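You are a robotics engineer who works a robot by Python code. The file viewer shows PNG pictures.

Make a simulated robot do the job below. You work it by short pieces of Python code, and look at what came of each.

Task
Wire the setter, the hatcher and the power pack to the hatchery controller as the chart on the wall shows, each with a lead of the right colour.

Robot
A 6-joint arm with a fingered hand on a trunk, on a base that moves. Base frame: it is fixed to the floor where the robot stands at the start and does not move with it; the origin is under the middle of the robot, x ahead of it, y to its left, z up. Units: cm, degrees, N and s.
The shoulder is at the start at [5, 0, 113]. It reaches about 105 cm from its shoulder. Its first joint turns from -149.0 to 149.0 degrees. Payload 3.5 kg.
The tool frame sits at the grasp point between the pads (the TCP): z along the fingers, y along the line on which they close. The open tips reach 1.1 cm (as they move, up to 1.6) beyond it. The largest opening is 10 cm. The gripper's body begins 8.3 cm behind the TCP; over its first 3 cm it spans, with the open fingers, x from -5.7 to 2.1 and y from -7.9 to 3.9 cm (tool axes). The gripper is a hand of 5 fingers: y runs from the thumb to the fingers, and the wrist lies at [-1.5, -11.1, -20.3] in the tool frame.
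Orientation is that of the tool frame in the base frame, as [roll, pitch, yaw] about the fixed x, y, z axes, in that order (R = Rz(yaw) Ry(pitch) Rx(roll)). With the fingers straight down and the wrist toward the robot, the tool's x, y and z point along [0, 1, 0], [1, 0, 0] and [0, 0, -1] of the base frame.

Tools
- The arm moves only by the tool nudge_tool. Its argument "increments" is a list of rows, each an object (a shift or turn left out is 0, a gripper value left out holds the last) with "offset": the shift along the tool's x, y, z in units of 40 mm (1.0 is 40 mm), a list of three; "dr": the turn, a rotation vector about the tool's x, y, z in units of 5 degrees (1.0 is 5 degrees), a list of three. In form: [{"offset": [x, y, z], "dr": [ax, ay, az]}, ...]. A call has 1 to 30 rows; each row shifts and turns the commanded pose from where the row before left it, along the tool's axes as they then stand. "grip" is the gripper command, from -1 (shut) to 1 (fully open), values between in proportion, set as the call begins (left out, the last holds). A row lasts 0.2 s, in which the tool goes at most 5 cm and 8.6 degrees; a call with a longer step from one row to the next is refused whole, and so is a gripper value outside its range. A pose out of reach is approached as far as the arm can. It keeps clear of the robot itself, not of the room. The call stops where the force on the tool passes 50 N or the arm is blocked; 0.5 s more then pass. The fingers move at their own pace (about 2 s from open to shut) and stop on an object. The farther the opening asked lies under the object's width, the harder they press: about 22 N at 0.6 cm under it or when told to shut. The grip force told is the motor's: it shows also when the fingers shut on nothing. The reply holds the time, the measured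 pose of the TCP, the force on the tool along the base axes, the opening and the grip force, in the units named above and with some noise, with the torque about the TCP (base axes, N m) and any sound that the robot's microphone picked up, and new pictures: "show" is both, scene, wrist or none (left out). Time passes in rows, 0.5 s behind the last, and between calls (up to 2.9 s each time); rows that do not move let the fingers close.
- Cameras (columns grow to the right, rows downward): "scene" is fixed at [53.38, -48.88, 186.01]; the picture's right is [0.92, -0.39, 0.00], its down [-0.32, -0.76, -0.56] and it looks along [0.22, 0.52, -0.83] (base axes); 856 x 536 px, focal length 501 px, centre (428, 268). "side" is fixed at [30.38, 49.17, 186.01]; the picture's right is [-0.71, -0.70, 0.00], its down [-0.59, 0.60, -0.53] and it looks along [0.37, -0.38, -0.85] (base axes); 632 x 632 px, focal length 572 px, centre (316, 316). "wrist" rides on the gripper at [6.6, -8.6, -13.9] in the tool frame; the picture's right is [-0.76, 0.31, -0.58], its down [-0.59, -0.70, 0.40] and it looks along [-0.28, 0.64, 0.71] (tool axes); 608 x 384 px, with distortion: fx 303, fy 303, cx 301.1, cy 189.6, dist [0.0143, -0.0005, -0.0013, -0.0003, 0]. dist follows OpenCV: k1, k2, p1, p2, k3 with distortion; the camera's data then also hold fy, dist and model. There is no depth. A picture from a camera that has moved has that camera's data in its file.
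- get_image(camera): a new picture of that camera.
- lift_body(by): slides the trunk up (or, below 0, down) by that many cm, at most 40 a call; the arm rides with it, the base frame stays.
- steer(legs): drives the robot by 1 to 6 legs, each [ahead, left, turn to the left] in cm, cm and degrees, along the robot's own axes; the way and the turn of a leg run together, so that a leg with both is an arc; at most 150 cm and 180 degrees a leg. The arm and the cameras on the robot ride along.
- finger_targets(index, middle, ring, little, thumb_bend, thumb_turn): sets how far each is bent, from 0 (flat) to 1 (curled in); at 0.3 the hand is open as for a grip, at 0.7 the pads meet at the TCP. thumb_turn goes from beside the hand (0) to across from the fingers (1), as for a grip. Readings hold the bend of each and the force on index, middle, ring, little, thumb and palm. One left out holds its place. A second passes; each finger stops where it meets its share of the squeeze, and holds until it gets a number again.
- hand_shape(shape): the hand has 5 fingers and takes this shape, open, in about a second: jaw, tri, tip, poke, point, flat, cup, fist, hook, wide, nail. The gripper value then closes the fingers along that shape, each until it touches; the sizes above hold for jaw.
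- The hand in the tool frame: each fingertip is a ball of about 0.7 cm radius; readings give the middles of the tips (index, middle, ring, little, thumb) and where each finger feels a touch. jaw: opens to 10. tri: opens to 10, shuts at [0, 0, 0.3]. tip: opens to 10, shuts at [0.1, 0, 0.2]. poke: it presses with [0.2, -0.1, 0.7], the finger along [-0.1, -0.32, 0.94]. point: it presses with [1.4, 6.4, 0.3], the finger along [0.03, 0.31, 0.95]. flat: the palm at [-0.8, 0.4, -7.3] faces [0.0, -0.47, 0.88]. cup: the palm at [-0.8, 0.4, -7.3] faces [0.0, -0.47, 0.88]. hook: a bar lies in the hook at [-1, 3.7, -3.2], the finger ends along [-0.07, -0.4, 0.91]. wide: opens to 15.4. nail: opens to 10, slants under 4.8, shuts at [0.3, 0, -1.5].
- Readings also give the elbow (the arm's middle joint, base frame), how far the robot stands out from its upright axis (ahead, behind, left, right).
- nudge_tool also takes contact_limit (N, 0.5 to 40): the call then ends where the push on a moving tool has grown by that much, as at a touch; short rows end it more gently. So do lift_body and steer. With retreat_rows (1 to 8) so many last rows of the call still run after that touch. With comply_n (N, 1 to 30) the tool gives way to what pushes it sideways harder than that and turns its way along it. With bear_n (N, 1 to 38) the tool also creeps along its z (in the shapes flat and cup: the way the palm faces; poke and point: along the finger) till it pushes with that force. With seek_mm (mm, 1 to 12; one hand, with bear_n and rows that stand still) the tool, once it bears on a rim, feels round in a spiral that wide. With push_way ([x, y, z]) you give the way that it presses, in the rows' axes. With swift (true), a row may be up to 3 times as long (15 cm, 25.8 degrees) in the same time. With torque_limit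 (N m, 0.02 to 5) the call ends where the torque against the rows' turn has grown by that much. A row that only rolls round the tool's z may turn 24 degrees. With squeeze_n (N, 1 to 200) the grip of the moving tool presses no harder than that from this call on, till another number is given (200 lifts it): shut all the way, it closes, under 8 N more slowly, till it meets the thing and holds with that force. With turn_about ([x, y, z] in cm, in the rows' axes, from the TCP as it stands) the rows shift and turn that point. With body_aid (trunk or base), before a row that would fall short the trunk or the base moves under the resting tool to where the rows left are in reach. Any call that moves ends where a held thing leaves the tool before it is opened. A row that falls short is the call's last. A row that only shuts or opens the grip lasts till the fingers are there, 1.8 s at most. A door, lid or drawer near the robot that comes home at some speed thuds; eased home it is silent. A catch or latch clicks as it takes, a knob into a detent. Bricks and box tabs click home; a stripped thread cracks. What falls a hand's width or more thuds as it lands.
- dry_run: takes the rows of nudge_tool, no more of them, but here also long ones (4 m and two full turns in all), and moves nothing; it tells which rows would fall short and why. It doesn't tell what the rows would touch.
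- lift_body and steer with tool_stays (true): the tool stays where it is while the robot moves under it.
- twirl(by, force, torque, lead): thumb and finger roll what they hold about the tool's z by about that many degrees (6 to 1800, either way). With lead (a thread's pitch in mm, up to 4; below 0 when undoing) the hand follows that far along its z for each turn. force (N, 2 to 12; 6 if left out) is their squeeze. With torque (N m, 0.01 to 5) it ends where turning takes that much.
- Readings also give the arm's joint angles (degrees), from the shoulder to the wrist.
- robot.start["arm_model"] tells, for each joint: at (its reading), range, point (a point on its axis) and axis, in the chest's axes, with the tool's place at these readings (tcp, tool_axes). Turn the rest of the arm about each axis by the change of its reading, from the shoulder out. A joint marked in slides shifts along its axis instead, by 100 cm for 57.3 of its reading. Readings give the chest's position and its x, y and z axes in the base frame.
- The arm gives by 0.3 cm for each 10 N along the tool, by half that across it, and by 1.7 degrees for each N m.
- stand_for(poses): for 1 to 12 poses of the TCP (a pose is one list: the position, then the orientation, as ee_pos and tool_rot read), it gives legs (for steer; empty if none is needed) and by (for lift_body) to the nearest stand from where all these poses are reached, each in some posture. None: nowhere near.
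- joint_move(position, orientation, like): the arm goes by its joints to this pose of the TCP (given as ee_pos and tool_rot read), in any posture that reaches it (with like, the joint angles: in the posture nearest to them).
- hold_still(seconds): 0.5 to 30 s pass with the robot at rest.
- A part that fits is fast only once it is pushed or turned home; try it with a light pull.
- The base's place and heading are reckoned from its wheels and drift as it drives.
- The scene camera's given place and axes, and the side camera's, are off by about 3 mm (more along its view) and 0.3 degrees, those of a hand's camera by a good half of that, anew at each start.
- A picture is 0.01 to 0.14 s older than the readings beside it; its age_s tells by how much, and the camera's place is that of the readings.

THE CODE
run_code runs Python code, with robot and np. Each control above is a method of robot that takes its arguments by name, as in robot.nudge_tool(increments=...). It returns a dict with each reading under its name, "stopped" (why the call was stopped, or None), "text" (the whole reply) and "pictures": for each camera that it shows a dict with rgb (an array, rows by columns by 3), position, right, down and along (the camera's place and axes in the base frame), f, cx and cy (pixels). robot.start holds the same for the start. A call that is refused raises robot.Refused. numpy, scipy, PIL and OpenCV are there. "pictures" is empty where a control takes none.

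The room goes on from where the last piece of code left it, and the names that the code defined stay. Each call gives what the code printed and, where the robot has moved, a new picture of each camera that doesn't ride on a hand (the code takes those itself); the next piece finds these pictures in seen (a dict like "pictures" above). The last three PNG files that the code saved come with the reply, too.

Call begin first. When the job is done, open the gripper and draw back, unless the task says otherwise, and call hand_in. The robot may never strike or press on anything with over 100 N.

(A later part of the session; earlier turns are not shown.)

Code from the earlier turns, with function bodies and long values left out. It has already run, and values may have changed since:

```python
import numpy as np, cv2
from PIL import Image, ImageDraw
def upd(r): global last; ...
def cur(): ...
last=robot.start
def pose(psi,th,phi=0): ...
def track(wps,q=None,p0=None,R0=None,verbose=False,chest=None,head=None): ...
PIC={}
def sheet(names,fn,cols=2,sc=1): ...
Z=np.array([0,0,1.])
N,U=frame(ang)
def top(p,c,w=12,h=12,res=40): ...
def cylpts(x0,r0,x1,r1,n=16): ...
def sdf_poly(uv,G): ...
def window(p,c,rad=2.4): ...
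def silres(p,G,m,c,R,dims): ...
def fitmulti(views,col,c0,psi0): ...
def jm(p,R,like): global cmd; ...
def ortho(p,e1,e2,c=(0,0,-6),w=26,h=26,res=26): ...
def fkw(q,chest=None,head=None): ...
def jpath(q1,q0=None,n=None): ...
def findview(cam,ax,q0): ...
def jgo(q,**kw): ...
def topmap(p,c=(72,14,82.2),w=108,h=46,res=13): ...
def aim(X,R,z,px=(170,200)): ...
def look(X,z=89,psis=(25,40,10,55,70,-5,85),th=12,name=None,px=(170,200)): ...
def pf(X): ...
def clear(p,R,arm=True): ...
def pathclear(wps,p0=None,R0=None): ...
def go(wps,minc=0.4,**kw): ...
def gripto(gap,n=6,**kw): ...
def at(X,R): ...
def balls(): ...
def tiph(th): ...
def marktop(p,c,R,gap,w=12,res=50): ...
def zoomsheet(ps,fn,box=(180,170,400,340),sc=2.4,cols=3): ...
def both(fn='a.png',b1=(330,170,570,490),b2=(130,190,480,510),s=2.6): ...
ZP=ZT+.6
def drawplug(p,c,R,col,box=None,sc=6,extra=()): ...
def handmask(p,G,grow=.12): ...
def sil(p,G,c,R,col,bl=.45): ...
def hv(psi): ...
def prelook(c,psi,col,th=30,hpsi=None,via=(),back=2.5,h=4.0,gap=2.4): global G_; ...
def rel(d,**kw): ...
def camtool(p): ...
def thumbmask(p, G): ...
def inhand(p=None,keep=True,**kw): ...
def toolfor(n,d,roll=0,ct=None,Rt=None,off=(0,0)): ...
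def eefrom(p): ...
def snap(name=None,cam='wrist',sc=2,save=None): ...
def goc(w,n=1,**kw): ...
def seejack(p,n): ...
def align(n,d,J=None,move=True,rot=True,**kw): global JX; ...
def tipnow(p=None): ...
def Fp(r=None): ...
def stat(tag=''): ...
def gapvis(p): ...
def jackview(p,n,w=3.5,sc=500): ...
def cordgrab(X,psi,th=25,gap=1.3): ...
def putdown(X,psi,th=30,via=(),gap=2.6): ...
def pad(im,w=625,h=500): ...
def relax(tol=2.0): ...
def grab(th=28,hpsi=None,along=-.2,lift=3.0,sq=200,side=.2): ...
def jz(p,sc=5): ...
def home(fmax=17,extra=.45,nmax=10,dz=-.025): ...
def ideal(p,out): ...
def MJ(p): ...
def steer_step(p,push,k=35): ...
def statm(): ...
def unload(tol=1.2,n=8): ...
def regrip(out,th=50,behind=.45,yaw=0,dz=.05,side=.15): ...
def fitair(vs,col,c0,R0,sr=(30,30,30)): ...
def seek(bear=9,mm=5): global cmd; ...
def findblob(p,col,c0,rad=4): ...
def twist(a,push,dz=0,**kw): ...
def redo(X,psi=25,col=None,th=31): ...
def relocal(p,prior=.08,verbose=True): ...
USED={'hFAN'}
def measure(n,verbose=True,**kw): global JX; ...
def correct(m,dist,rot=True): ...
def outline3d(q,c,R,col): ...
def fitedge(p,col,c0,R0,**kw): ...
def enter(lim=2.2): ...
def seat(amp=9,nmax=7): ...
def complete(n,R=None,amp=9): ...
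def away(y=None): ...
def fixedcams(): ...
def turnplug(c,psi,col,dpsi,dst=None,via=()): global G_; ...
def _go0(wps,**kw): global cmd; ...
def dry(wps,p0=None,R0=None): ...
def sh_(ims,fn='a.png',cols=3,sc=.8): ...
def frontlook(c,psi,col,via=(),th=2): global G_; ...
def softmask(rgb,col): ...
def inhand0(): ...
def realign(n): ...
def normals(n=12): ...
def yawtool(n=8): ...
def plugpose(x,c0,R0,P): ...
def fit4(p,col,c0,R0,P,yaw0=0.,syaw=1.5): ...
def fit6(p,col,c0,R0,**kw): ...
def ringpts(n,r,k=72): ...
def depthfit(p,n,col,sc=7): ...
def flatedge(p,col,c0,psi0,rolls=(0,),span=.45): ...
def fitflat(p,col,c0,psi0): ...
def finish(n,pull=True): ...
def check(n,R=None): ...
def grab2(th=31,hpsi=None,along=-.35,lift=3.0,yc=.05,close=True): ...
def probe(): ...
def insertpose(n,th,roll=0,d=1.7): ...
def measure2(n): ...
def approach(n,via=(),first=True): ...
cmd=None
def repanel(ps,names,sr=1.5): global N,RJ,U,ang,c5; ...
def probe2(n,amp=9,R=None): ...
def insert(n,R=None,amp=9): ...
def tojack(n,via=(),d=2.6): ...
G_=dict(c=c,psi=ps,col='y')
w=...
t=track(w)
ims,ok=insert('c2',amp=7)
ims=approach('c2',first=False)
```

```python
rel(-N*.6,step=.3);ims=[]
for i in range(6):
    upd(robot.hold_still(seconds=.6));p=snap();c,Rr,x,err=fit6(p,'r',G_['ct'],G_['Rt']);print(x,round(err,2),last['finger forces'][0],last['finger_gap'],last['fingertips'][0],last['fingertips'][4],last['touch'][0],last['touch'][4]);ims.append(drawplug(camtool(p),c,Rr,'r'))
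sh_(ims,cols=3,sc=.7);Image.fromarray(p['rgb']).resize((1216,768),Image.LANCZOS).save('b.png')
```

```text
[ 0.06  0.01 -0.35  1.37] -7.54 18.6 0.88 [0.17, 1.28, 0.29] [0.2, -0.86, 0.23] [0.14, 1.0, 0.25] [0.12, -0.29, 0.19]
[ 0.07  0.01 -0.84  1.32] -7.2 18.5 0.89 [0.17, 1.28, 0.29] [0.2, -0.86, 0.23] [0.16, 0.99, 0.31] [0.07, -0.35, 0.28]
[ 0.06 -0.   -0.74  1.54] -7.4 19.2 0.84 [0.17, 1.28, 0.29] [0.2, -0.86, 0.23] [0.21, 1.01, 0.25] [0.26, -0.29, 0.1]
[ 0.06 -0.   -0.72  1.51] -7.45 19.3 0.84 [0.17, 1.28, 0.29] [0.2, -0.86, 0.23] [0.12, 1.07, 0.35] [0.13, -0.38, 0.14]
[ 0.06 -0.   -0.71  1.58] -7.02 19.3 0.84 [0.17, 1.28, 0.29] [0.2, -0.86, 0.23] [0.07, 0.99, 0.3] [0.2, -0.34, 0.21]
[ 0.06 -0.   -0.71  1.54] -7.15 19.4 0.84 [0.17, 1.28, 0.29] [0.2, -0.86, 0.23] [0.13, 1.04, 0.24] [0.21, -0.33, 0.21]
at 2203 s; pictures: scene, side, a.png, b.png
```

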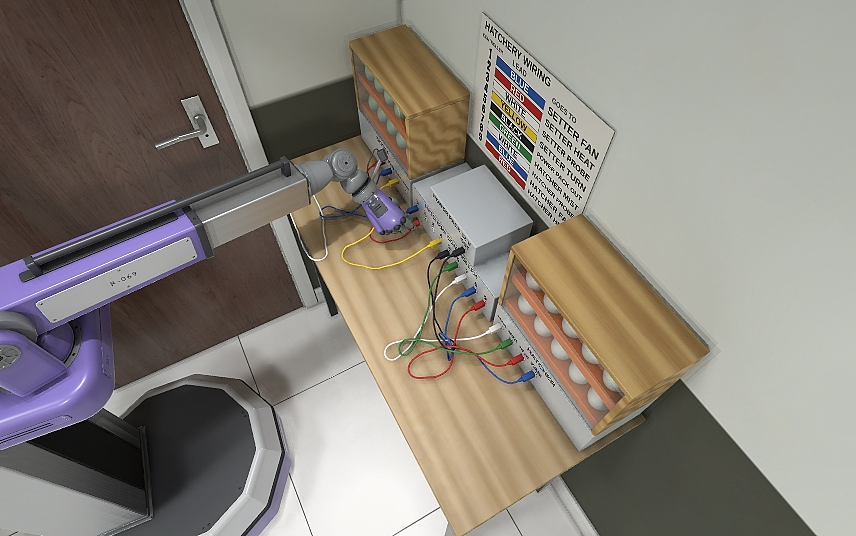

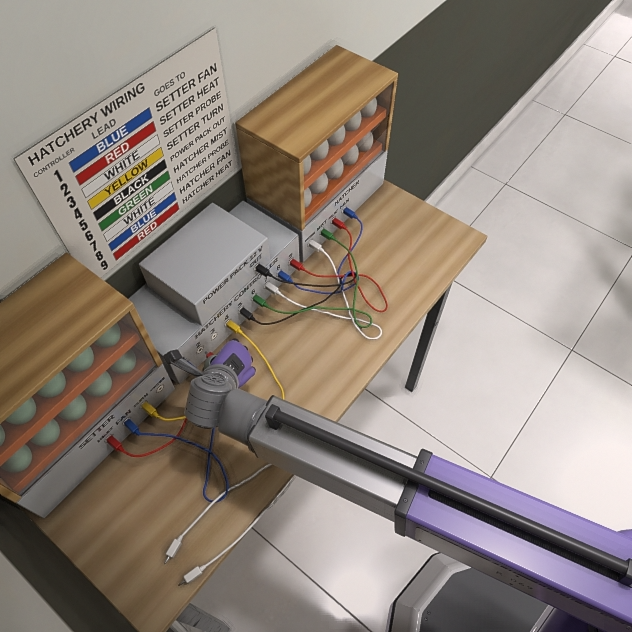

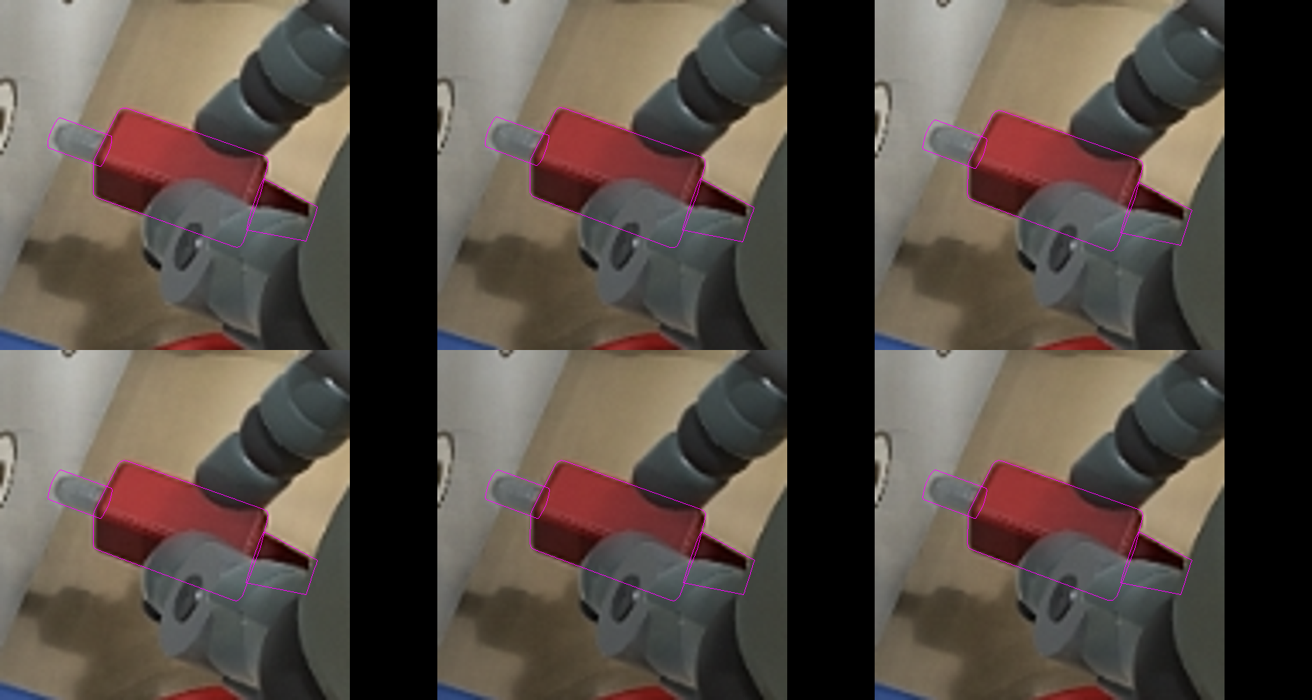

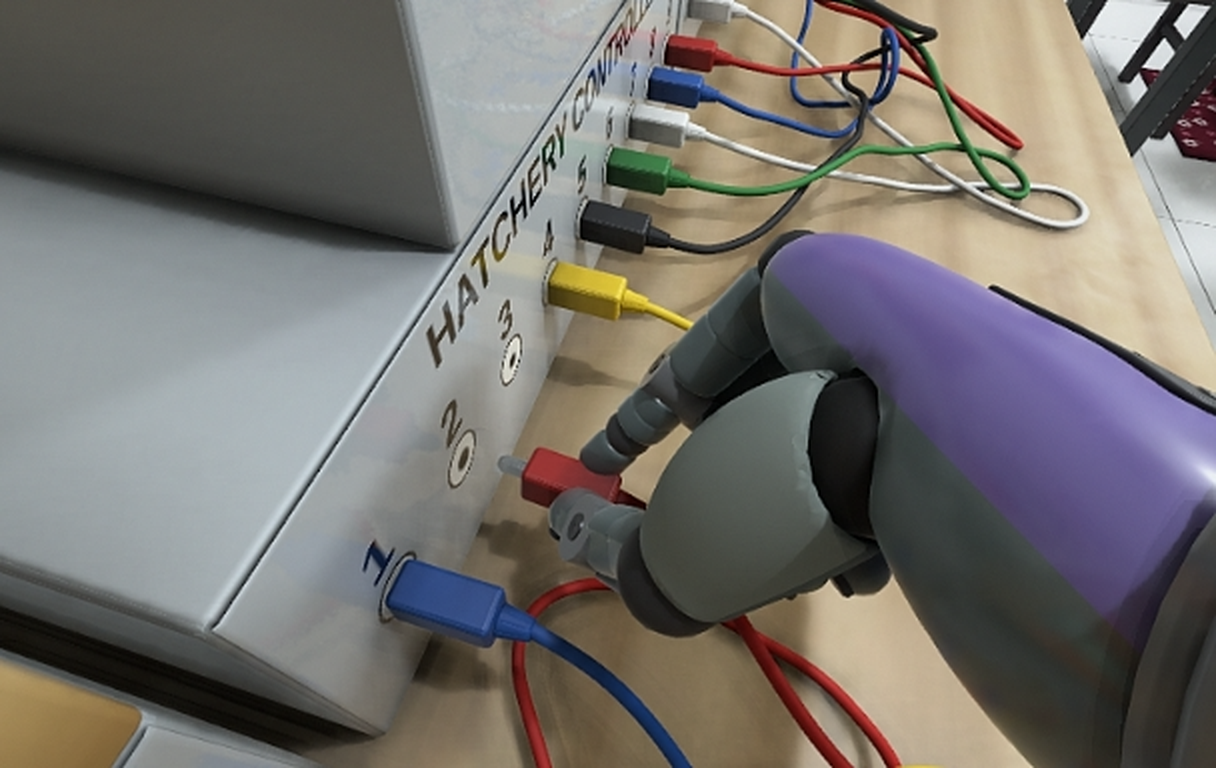

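```python
m=measure2('c2');correct(m,.6)
for i in range(3):
    m=measure2('c2')
    if np.hypot(m[0]@U,m[0][2]+.03)<.09: break
    correct(m,.45,rot=False)
G_['togo']=m[0]@N;i0=m[3]
if np.hypot(m[0]@U,m[0][2])<.13 and m[1]@N>np.cos(np.radians(3.5)):
    ims,ok=insert('c2',amp=7);print(ok);sh_([i0]+ims,cols=4,sc=.6)
```

```text
go in 1.06 right -0.19 up -0.13 | yaw -3.3 pitch 3.1 | shift [ 0.06 -0.   -0.7   1.6 ] err -7.379 score 0.88 ybias -0.22
  go in 1.06 right -0.19 up -0.13 | yaw -3.2 pitch 3.1 | shift [ 0.06 -0.   -0.7   1.54] err -7.172 score 0.88 ybias -0.22
  go in 0.66 right 0.04 up 0.02 | yaw 0.7 pitch -1.4 | shift [ 0.04 -0.    0.28 -0.23] err -8.286 score 0.85 ybias -0.25
  go in 0.69 right 0.09 up 0.06 | yaw 1.4 pitch -2.1 | shift [ 0.03  0.    0.95 -1.03] err -8.044 score 0.85 ybias -0.30
  go in 0.53 right 0.05 up 0.08 | yaw 1.3 pitch -2.3 | shift [ 0.04  0.01  0.8  -1.05] err -8.125 score 0.84 ybias -0.29
  go in 0.46 right -0.00 up 0.05 | yaw 1.1 pitch -1.5 | shift [ 0.1  -0.03  0.64 -0.28] err -7.768 score 0.84 ybias -0.25
  go in 0.27 right -0.16 up 0.08 | yaw -0.1 pitch -1.7 | shift [ 0.12 -0.05 -0.63 -0.41] err -8.545 score 0.85 ybias -0.29
  go in 0.29 right -0.22 up 0.02 | yaw -1.5 pitch -0.4 | shift [ 0.09 -0.04 -1.88  1.03] err -8.144 score 0.85 ybias -0.21
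at 2219 s; pictures: scene, side
```

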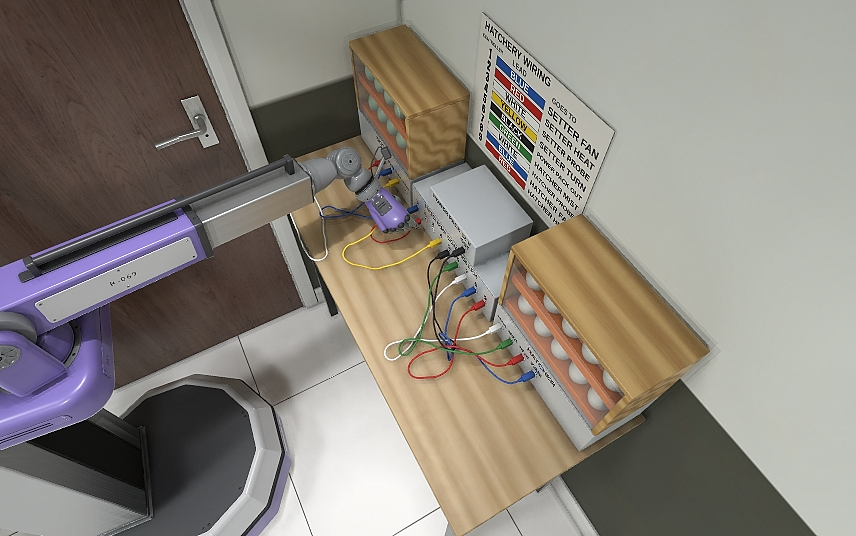

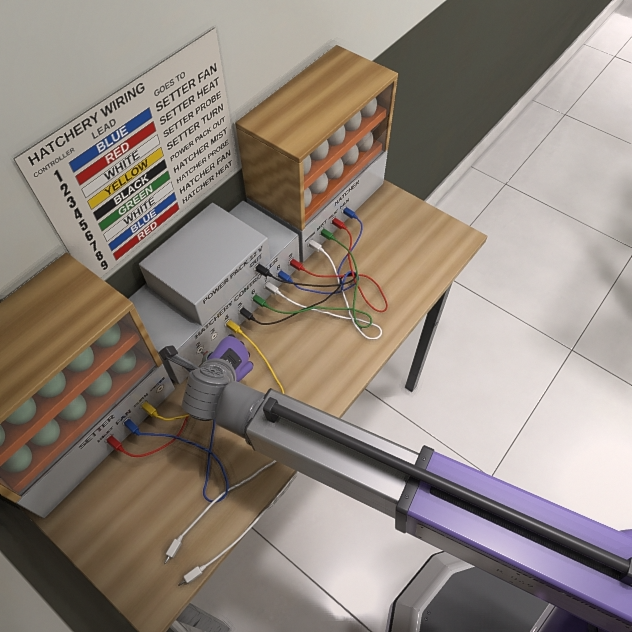

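```python
def measureN(n,k=4):
    ms=[measure(n,False) for i in range(k)];ax=sum(m[1] for m in ms)
    return np.mean([m[0] for m in ms],0),ax/np.linalg.norm(ax),np.mean([m[2] for m in ms],0),ms[-1][3]
for i in range(3):
    m=measureN('c2');print('mean',m[0]@N,-m[0]@U,m[0][2])
    if np.hypot(m[0]@U,m[0][2])<.1 or i==2: break
    correct(m,.4,rot=False)
G_['togo']=m[0]@N;i0=m[3]
if np.hypot(m[0]@U,m[0][2])<.15 and m[1]@N>np.cos(np.radians(4)):
    ims,ok=insert('c2',amp=7);print(ok);sh_([i0]+ims,cols=4,sc=.6)
else: sh_([i0,PIC['al']],cols=2)
```

```text
go in 0.45 right 0.05 up -0.11 | yaw 0.4 pitch -0.4 | shift [ 0.17 -0.05  0.1   0.77] err -7.817 score 0.85 ybias -0.30
  go in 0.43 right -0.02 up -0.13 | yaw -0.7 pitch 0.1 | shift [ 0.18 -0.06 -0.97  1.29] err -8.463 score 0.85 ybias -0.28
  go in 0.42 right -0.02 up -0.15 | yaw -0.6 pitch 0.3 | shift [ 0.18 -0.07 -0.84  1.47] err -7.976 score 0.85 ybias -0.30
  go in 0.42 right -0.02 up -0.14 | yaw -0.6 pitch 0.2 | shift [ 0.18 -0.07 -0.89  1.42] err -7.882 score 0.85 ybias -0.30
mean 0.43071110804509155 -0.000672898836802643 -0.1337384062826068
  go in 0.48 right 0.05 up -0.04 | yaw -0.8 pitch 0.2 | shift [ 0.17 -0.06 -1.11  1.41] err -7.896 score 0.84 ybias -0.26
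  go in 0.56 right 0.07 up -0.02 | yaw -1.6 pitch -0.2 | shift [ 0.09  0.01 -1.95  1.04] err -7.925 score 0.83 ybias -0.22
  go in 0.56 right 0.09 up -0.04 | yaw -1.7 pitch 0.0 | shift [ 0.09  0.02 -2.05  1.3 ] err -7.816 score 0.83 ybias -0.24
  go in 0.63 right 0.20 up 0.03 | yaw 0.4 pitch -1.7 | shift [ 0.05  0.03 -0.02 -0.54] err -7.970 score 0.84 ybias -0.30
mean 0.5584530318015959 0.10135912552442357 -0.020080460148339085
  go in 0.42 right 0.15 up 0.16 | yaw 1.9 pitch -2.8 | shift [ 0.03  0.03  1.32 -1.66] err -8.316 score 0.85 ybias -0.30
  go in 0.39 right 0.11 up 0.13 | yaw 1.1 pitch -2.0 | shift [ 0.05  0.03  0.59 -0.82] err -8.091 score 0.85 ybias -0.30
  go in 0.38 right 0.10 up 0.12 | yaw 0.8 pitch -1.8 | shift [ 0.06  0.04  0.3  -0.52] err -8.314 score 0.85 ybias -0.30
  go in 0.38 right 0.07 up 0.10 | yaw 0.5 pitch -1.3 | shift [ 0.06  0.02  0.03 -0.09] err -8.290 score 0.85 ybias -0.29
mean 0.3904452292130204 0.1079732500591539 0.12791945770203839
at 2239 s; pictures: scene, side, a.png
```

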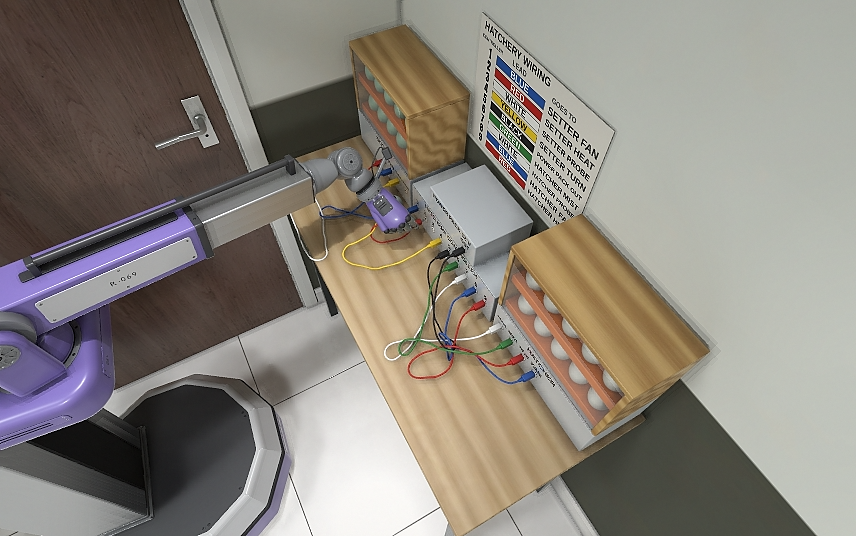

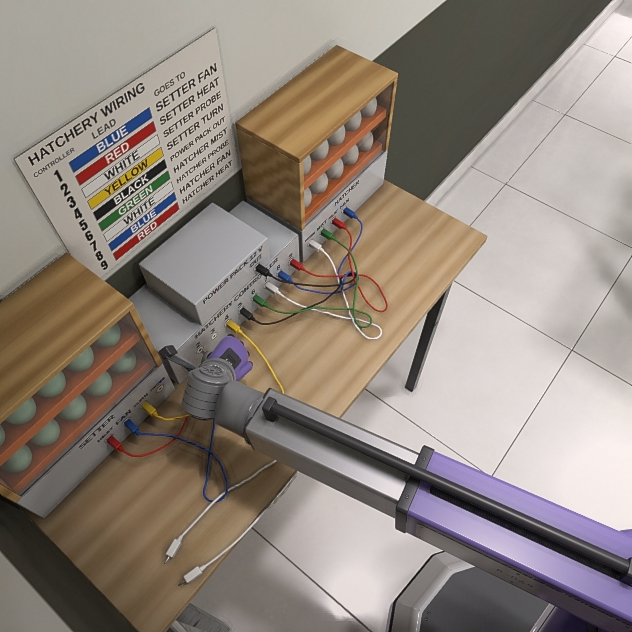

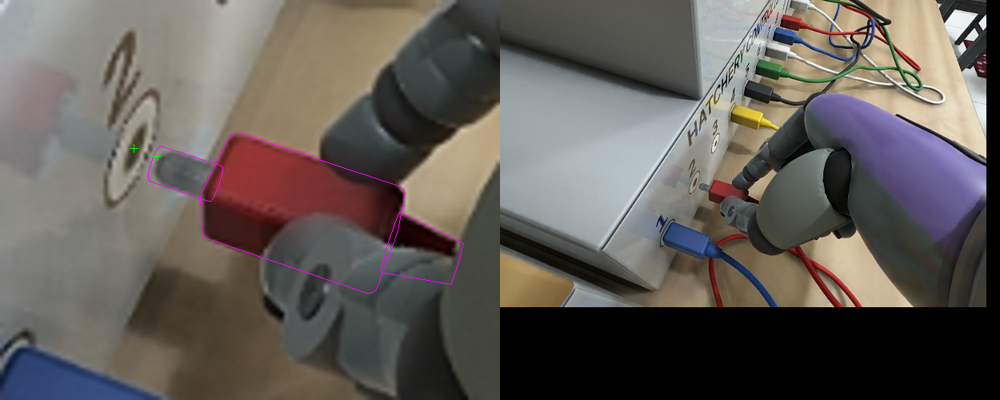

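```python
m=measure('c2',False)
if np.hypot(m[0]@U,m[0][2])<.25:
    d=m[0];rel(d-N*(d@N)+N*(d@N-.15),step=.2);G_['togo']=.15
    ims,ok=insert('c2',amp=7);print(ok);sh_([m[3]]+ims,cols=4,sc=.6)
```

```text
go in 0.38 right 0.07 up 0.10 | yaw 0.5 pitch -1.4 | shift [ 0.06  0.02  0.01 -0.14] err -8.361 score 0.85 ybias -0.29
  [stop] stopped in row 5: the force on the tool changed by as much as was aske [-1.8, 0.1, 0.1]
 tip in,right,up [ 0.01 -0.01  0.12] F [-1.2  -0.35  0.82] ff 19.3 19.6 gap 0.78
 tip in,right,up [ 0.   -0.18  0.12] F [-2.29  0.54  0.63] ff 19.7 19.7 gap 0.78
 tip in,right,up [ 0.19 -0.05  0.03] F [-4.91 -0.12  0.58] ff 20.2 19.9 gap 0.78
after entry shift (x,y,yaw,pitch) [-0.11 -0.02 -0.19 -5.05]
 tip in,right,up [ 0.44 -0.07  0.18] F [-6.97 -1.06  2.63] ff 19.0 21.2 gap 0.78
slip [-0.2  -0.03  1.66 -0.45] depth 0.24340268951912686
DOUBT2
False
at 2249 s; pictures: scene, side, a.png
```

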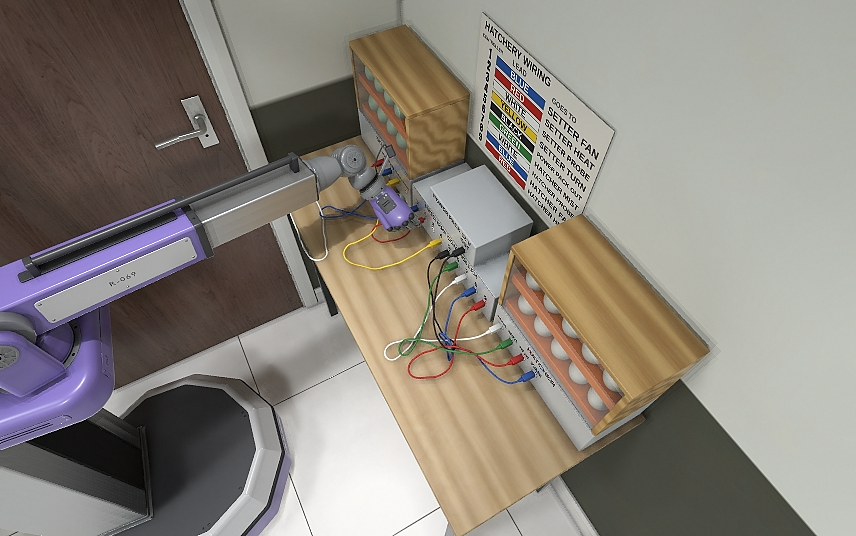

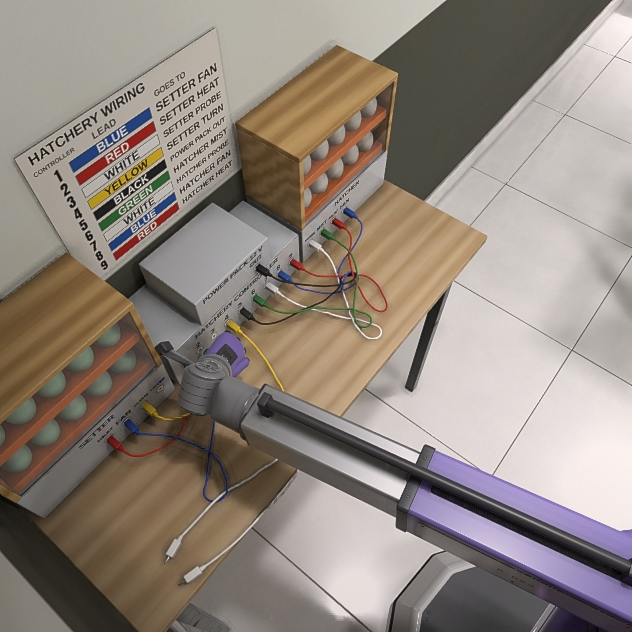

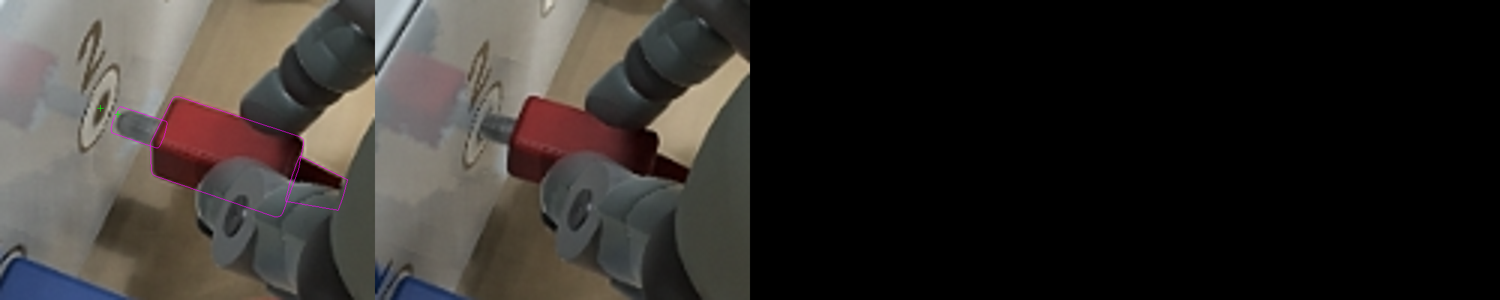

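```python
rel(-Z*.1,step=.1)
ims,ok=probe2('c2',amp=7);print(ok);sh_(ims,cols=3,sc=.7)
```

```text
tip in,right,up [0.62 0.02 0.13] F [-7.61 -1.86  1.55] ff 18.1 20.5 gap 0.78
slip [-0.25 -0.06  0.36 -2.96] depth 0.3746237962074582
 tip in,right,up [ 0.98 -0.06  0.05] F [-8.65 -1.78  2.6 ] ff 17.8 20.7 gap 0.77
 tip in,right,up [ 1.07 -0.06 -0.03] F [-10.28  -2.18   3.02] ff 18.0 20.9 gap 0.77
 tip in,right,up [ 1.32 -0.19  0.07] F [-11.15  -3.19   3.62] ff 17.4 22.2 gap 0.78
 tip in,right,up [ 1.48 -0.18  0.15] F [-12.83  -4.12   4.72] ff 17.4 22.5 gap 0.79
unloaded [-0.64  0.28  0.88]
pull tip in,right,up [ 1.31 -0.26  0.15] F [ 4.03 -0.15 -0.98] ff 18.9 18.4 gap 0.83
again tip in,right,up [ 1.27 -0.28  0.11] F [-4.    0.13 -0.33] ff 19.4 19.2 gap 0.84
again tip in,right,up [ 1.43 -0.23  0.14] F [-8.64 -1.45 -1.26] ff 19.1 20.6 gap 0.83
again tip in,right,up [ 1.59 -0.25  0.18] F [-12.46  -1.66  -0.99] ff 19.1 20.8 gap 0.84
unloaded [-0.86 -0.32  0.06]
c2 ring shift [-0.5  0.2] -57 gap 0.01 roll 13 yaw,pitch [-0.4 -0.2]
True
at 2281 s; pictures: scene, side, a.png
```

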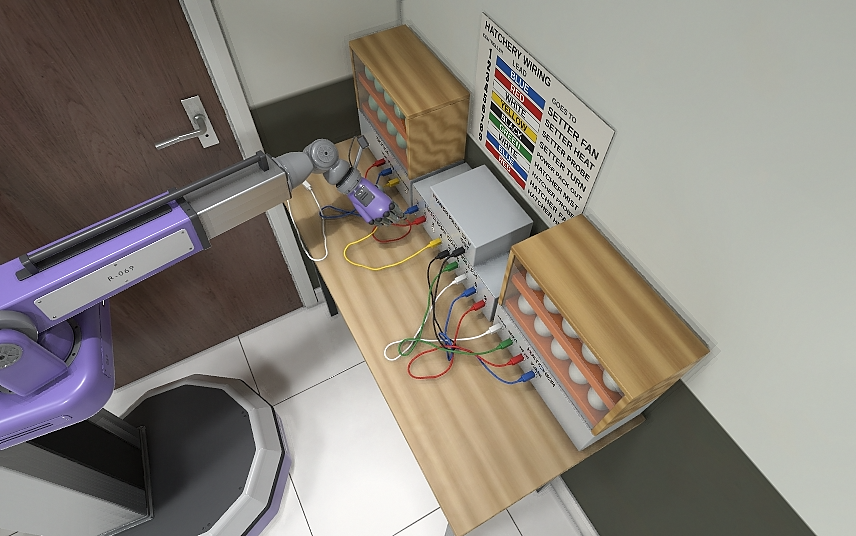

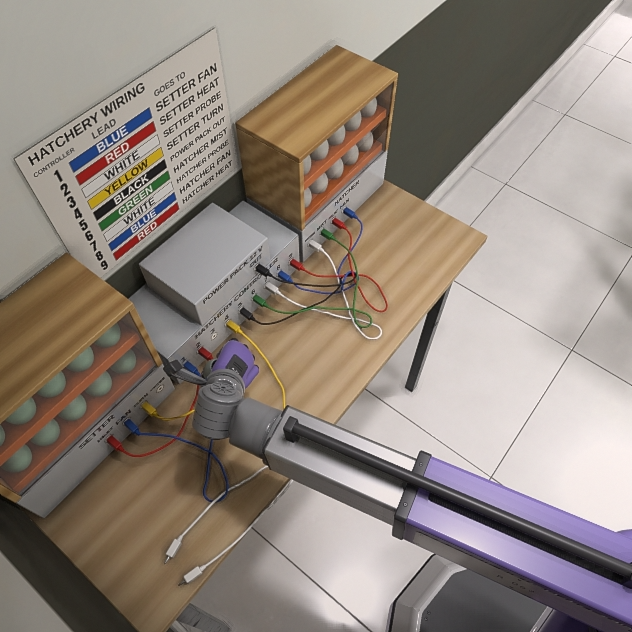

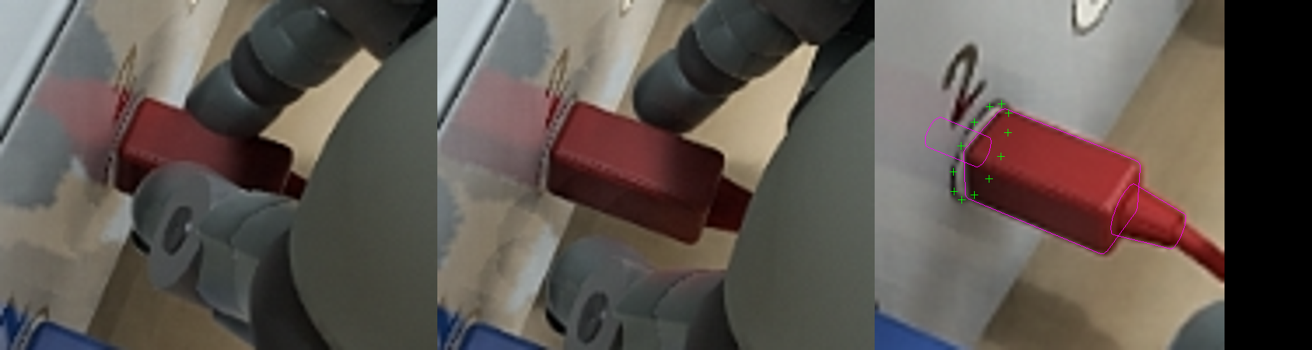

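```python
go([at([70,32,98],pose(25,25)),at([66,44,98],pose(50,20))],quiet=True)
r=robot.steer(legs=[[0,-8,0]]);upd(r);cmd=None;print(r['stopped'],r['robot x, y, heading'])
upd(robot.hold_still(seconds=1));vs=[]
for X,psi in(([70,35,92],45),([70,38,92],20)):
    go(at(X,pose(psi,31)),quiet=True);upd(robot.hold_still(seconds=.8));vs.append(snap())
x=repanel(vs,['c3','sPROBE'])
s=snap('ts','scene');a=top(s,(66,42,82.5),w=44,h=34,res=16)
s=snap('td','side');b=top(s,(66,42,82.5),w=44,h=34,res=16)
Image.fromarray(np.hstack([a,b])).save('a.png')
c=np.array([54.7,53.5,ZP]);w=[at([60,46,93],pose(65,28)),at(c-hv(76)*3+Z*4,pose(76,31)),at(c+Z*.3,pose(76,33))];print(track(w),pathclear(w))
```

```text
None [-2.85, 7.03, 0.1]
['c3', 'sPROBE', 'c3', 'sPROBE'] shift [ 0.04  0.01 -0.01 -0.03] res 1.808393740353641
(np.float64(7.5), np.float64(4.4), array([-43.53,  75.88,   0.  ,   4.13, -29.6 , -33.53,  87.45])) (1.42, 'table', 10)
at 2290 s; pictures: scene, side, a.png
```

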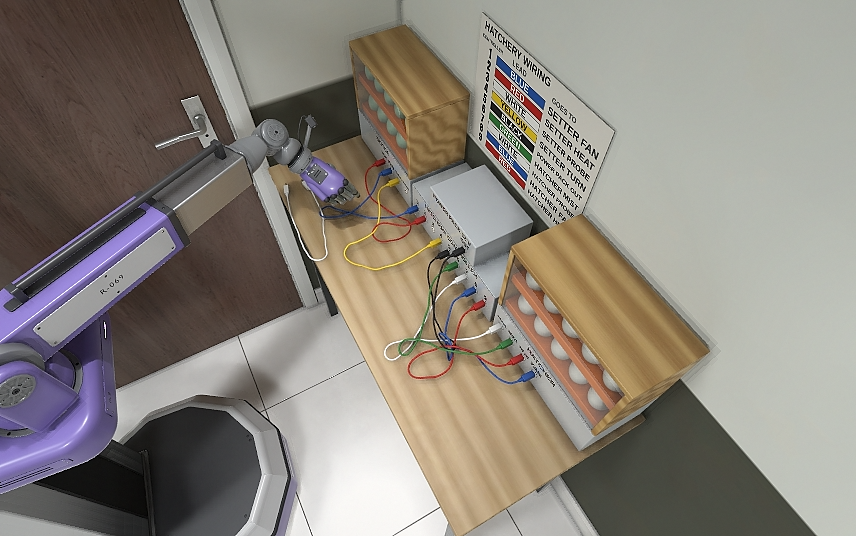

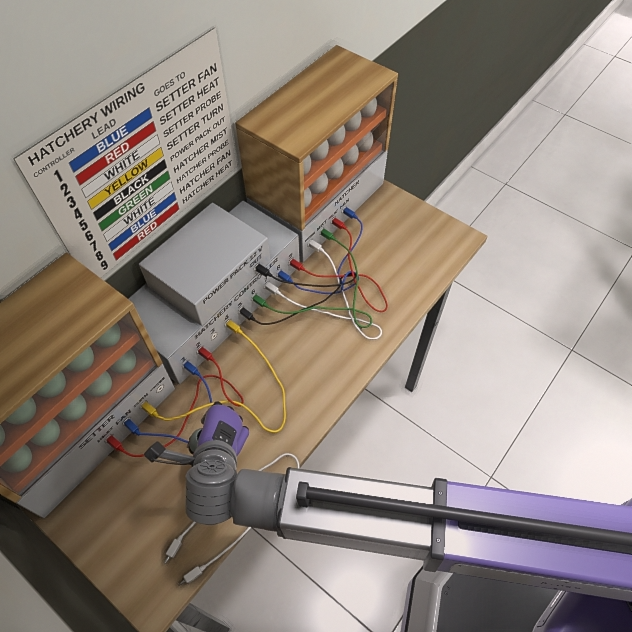

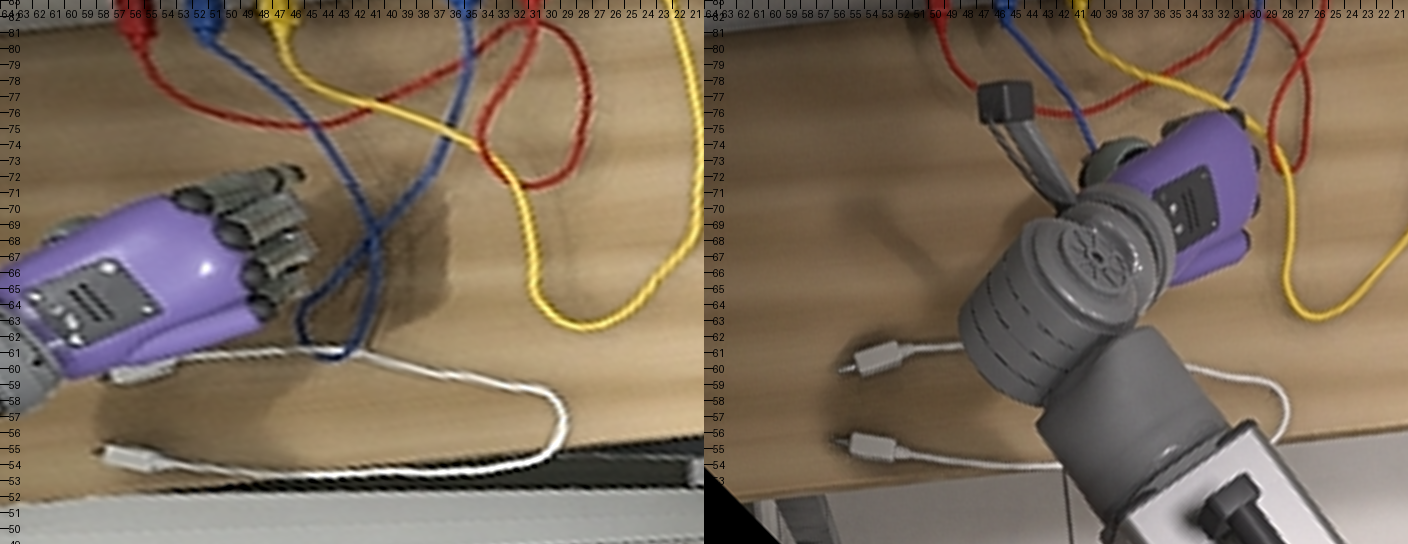

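```python
im=prelook([54.8,53.5],78,'w',th=33,back=3.3,via=[at([61,46,93],pose(62,28))]);sh_([im,PIC['pre']],cols=2,sc=1)
print(flatedge(PIC['pre'],'w',G_['c'],G_['psi'])[0])
```

```text
plug [54.65 53.67 82.68] 80.5 err 0.0163 gap 2.37 [0.07, 1.84, 0.41] [0.04, -2.02, 0.39]
(np.float64(-7.4683877523919655), 0, array([54.66, 53.68, 82.68]), np.float64(80.12441520017516))
at 2294 s; pictures: scene, side, a.png
```

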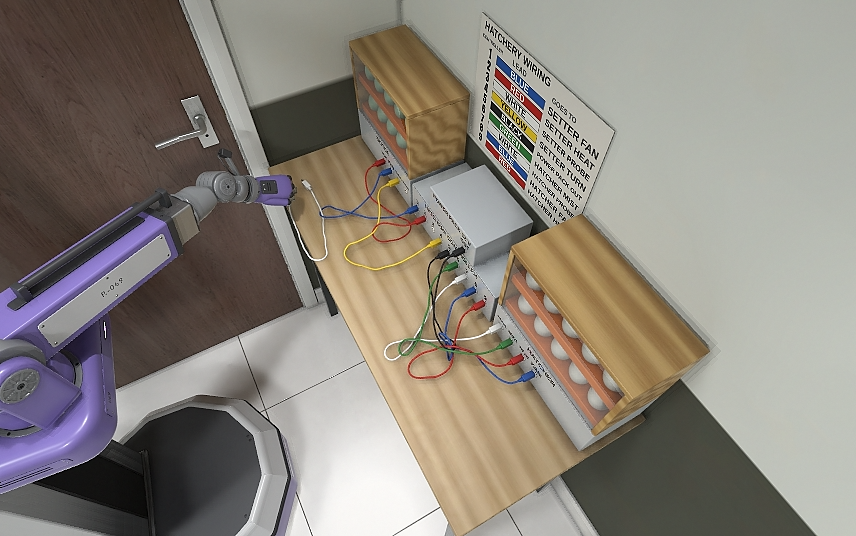

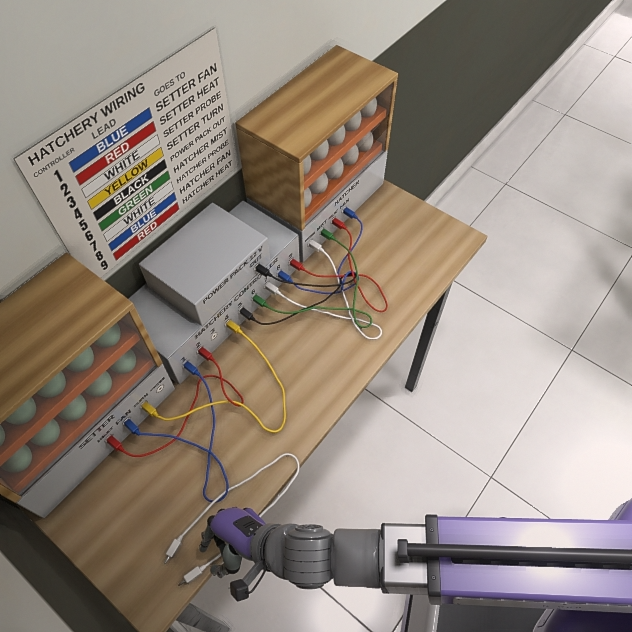

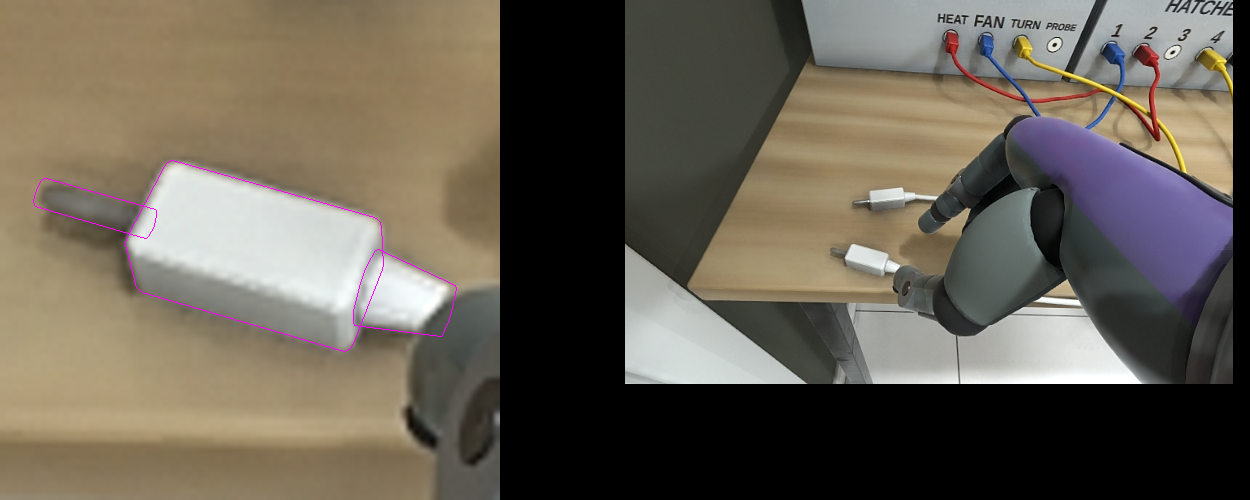

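```python
import inspect
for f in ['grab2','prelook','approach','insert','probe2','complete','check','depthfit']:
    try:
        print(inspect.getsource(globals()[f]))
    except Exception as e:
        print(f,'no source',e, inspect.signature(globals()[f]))
print(G_)
print(USED)
```

```text
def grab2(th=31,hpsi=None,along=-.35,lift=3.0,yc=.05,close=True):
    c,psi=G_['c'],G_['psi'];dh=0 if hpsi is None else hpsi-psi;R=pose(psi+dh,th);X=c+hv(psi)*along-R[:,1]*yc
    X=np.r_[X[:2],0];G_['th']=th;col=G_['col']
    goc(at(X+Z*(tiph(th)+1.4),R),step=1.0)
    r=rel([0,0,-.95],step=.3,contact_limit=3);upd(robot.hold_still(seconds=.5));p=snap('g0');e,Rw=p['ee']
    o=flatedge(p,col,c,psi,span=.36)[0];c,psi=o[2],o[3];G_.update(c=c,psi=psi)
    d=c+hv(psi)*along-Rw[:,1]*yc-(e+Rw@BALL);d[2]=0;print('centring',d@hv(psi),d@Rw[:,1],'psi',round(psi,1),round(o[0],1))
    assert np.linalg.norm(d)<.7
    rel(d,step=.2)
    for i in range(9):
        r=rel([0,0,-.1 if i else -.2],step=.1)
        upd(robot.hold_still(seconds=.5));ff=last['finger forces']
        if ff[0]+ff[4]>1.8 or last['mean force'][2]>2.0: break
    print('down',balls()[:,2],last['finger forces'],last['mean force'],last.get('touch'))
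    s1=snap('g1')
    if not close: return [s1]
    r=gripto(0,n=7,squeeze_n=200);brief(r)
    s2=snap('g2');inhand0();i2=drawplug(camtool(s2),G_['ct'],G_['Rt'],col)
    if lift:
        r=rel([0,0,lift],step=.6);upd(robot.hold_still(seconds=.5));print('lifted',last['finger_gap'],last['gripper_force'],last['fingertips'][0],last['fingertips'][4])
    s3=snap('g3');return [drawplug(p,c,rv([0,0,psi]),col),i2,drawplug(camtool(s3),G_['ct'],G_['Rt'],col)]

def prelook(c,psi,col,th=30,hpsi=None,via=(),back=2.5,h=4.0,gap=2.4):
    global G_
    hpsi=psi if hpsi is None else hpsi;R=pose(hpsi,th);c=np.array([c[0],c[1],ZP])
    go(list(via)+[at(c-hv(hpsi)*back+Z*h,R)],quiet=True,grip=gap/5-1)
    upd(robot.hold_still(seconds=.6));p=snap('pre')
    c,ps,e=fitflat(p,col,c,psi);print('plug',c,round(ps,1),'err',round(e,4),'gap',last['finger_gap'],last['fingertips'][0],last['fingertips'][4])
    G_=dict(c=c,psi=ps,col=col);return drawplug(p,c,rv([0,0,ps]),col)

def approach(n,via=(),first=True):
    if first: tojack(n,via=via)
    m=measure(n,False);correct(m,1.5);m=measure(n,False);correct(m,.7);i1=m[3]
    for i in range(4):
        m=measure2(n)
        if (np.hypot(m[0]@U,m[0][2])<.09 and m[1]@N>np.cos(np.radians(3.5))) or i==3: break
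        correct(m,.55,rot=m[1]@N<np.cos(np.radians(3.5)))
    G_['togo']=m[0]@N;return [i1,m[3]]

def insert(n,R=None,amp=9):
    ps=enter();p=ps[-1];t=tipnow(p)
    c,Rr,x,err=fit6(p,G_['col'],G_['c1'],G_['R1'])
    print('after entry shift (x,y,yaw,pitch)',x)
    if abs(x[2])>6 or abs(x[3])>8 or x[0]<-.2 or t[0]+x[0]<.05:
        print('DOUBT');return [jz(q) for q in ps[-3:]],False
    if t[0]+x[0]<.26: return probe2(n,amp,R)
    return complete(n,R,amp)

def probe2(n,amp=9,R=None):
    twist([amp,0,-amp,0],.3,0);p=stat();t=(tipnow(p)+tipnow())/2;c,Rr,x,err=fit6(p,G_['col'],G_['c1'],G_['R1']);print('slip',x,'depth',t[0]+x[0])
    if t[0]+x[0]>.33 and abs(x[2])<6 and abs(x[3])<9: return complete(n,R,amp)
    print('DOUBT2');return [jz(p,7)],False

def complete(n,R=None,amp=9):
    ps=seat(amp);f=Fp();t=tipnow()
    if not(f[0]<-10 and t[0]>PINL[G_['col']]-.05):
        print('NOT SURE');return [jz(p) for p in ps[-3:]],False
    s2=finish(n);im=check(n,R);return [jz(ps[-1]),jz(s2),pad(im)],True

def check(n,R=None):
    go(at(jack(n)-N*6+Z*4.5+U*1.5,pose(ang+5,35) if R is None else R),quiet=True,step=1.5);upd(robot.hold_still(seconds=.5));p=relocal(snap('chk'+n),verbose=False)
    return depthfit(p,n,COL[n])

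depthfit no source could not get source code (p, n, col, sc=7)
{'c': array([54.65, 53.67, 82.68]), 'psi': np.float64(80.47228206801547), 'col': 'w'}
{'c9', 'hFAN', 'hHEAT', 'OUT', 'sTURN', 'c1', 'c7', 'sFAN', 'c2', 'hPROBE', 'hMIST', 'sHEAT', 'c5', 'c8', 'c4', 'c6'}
at 2294 s; pictures: none, as the robot has not moved
```

```python
ims=grab2(th=33)
sh_(ims,3,1)
```

```text
centring 0.013411820474143184 -0.08833738915566769 psi 79.8 -6.5
down [82.81 82.82] [4.9, 0.0, 0.0, 0.1, 0.0, 0.0] [0.32, -0.22, 4.59] [[-0.48, 2.28, 1.04], None, None, None, None]
t 2307.3 pos [54.33, 53.16, 82.84] rot [-179.8, -32.8, 80.1] F [1.7, -0.1, 2.8] gap 1.42 gf 0.1 ff [2.7, 0.0, 0.1, 0.1, 0.3, 0.1] q [-42.3, 75.6, 0.0, 4.0, -23.5, -31.1, 78.5]   
in hand [ 0.37 -0.44  0.55] [-0.19  0.44  0.    0.    0.    3.74] -6.335755867174914
lifted 1.16 0.1 [0.25, 0.72, 0.32] [0.04, -1.7, 0.33]
Traceback (most recent call last):
  File "code198", line 2, in <module>
    sh_(ims,3,1)
    ~~~^^^^^^^^^
  File "code102", line 2, in sh_
    sheet([pad(i['rgb'] if isinstance(i,dict) else i) for i in ims],fn,cols=cols,sc=sc)
    ~~~~~^^^^^^^^^^^^^^^^^^^^^^^^^^^^^^^^^^^^^^^^^^^^^^^^^^^^^^^^^^^^^^^^^^^^^^^^^^^^^^
  File "code7", line 12, in sheet
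    im=Image.fromarray(a);im.resize((int(im.width*sc),int(im.height*sc)),Image.BICUBIC).save(fn)
                          ~~~~~~~~~~~~~~~~~~~~~~~~~~~~~~~~~~~~~~~~~~~~~~~~~~~~~~~~~~~~~~~~~~^^^^
ValueError: unknown file extension:
at 2310 s; pictures: scene, side
```

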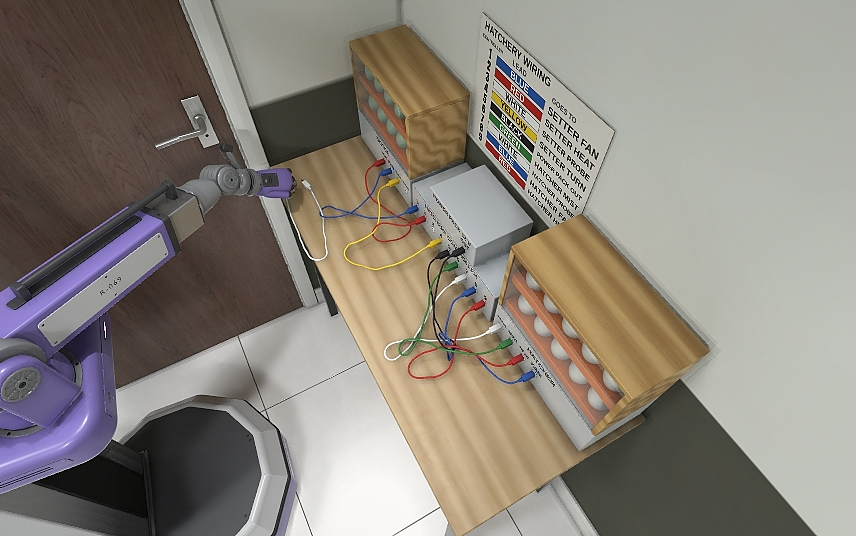

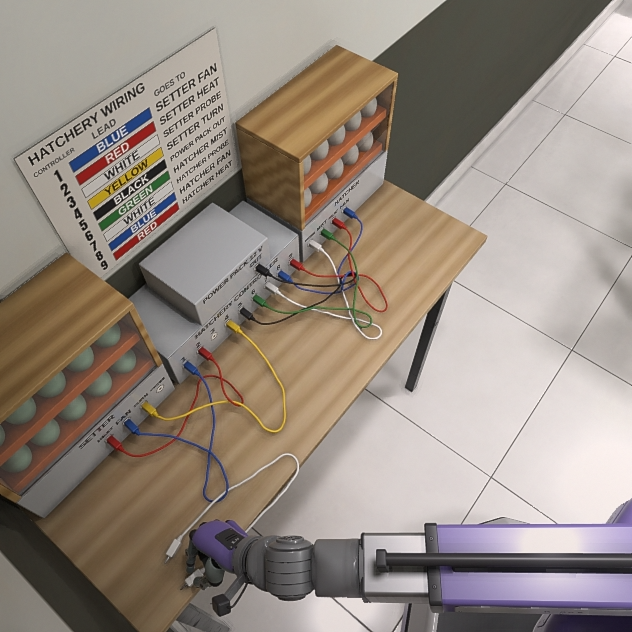

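```python
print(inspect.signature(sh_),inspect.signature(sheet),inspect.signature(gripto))
upd(robot.hold_still(seconds=.5));print(last['text'])
s=snap('g4')
sh_(ims+[s],cols=2,sc=1.3)
```

```text
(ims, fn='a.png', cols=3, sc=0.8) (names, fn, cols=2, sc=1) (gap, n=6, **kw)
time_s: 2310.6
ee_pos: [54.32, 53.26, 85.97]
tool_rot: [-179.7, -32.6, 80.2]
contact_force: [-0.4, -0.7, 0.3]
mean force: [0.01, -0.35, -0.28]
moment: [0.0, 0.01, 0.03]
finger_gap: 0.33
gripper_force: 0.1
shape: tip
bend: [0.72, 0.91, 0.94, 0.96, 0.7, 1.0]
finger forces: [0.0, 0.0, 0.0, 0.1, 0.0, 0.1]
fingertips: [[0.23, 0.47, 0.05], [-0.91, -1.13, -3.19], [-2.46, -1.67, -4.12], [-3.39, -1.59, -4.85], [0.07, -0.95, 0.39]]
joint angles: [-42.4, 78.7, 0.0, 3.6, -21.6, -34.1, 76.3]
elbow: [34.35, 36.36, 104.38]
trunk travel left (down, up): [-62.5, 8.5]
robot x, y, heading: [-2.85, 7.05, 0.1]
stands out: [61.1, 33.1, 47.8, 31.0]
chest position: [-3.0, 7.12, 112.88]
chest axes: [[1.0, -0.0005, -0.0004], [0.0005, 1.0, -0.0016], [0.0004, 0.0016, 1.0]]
at 2311 s; pictures: scene, side, a.png
```

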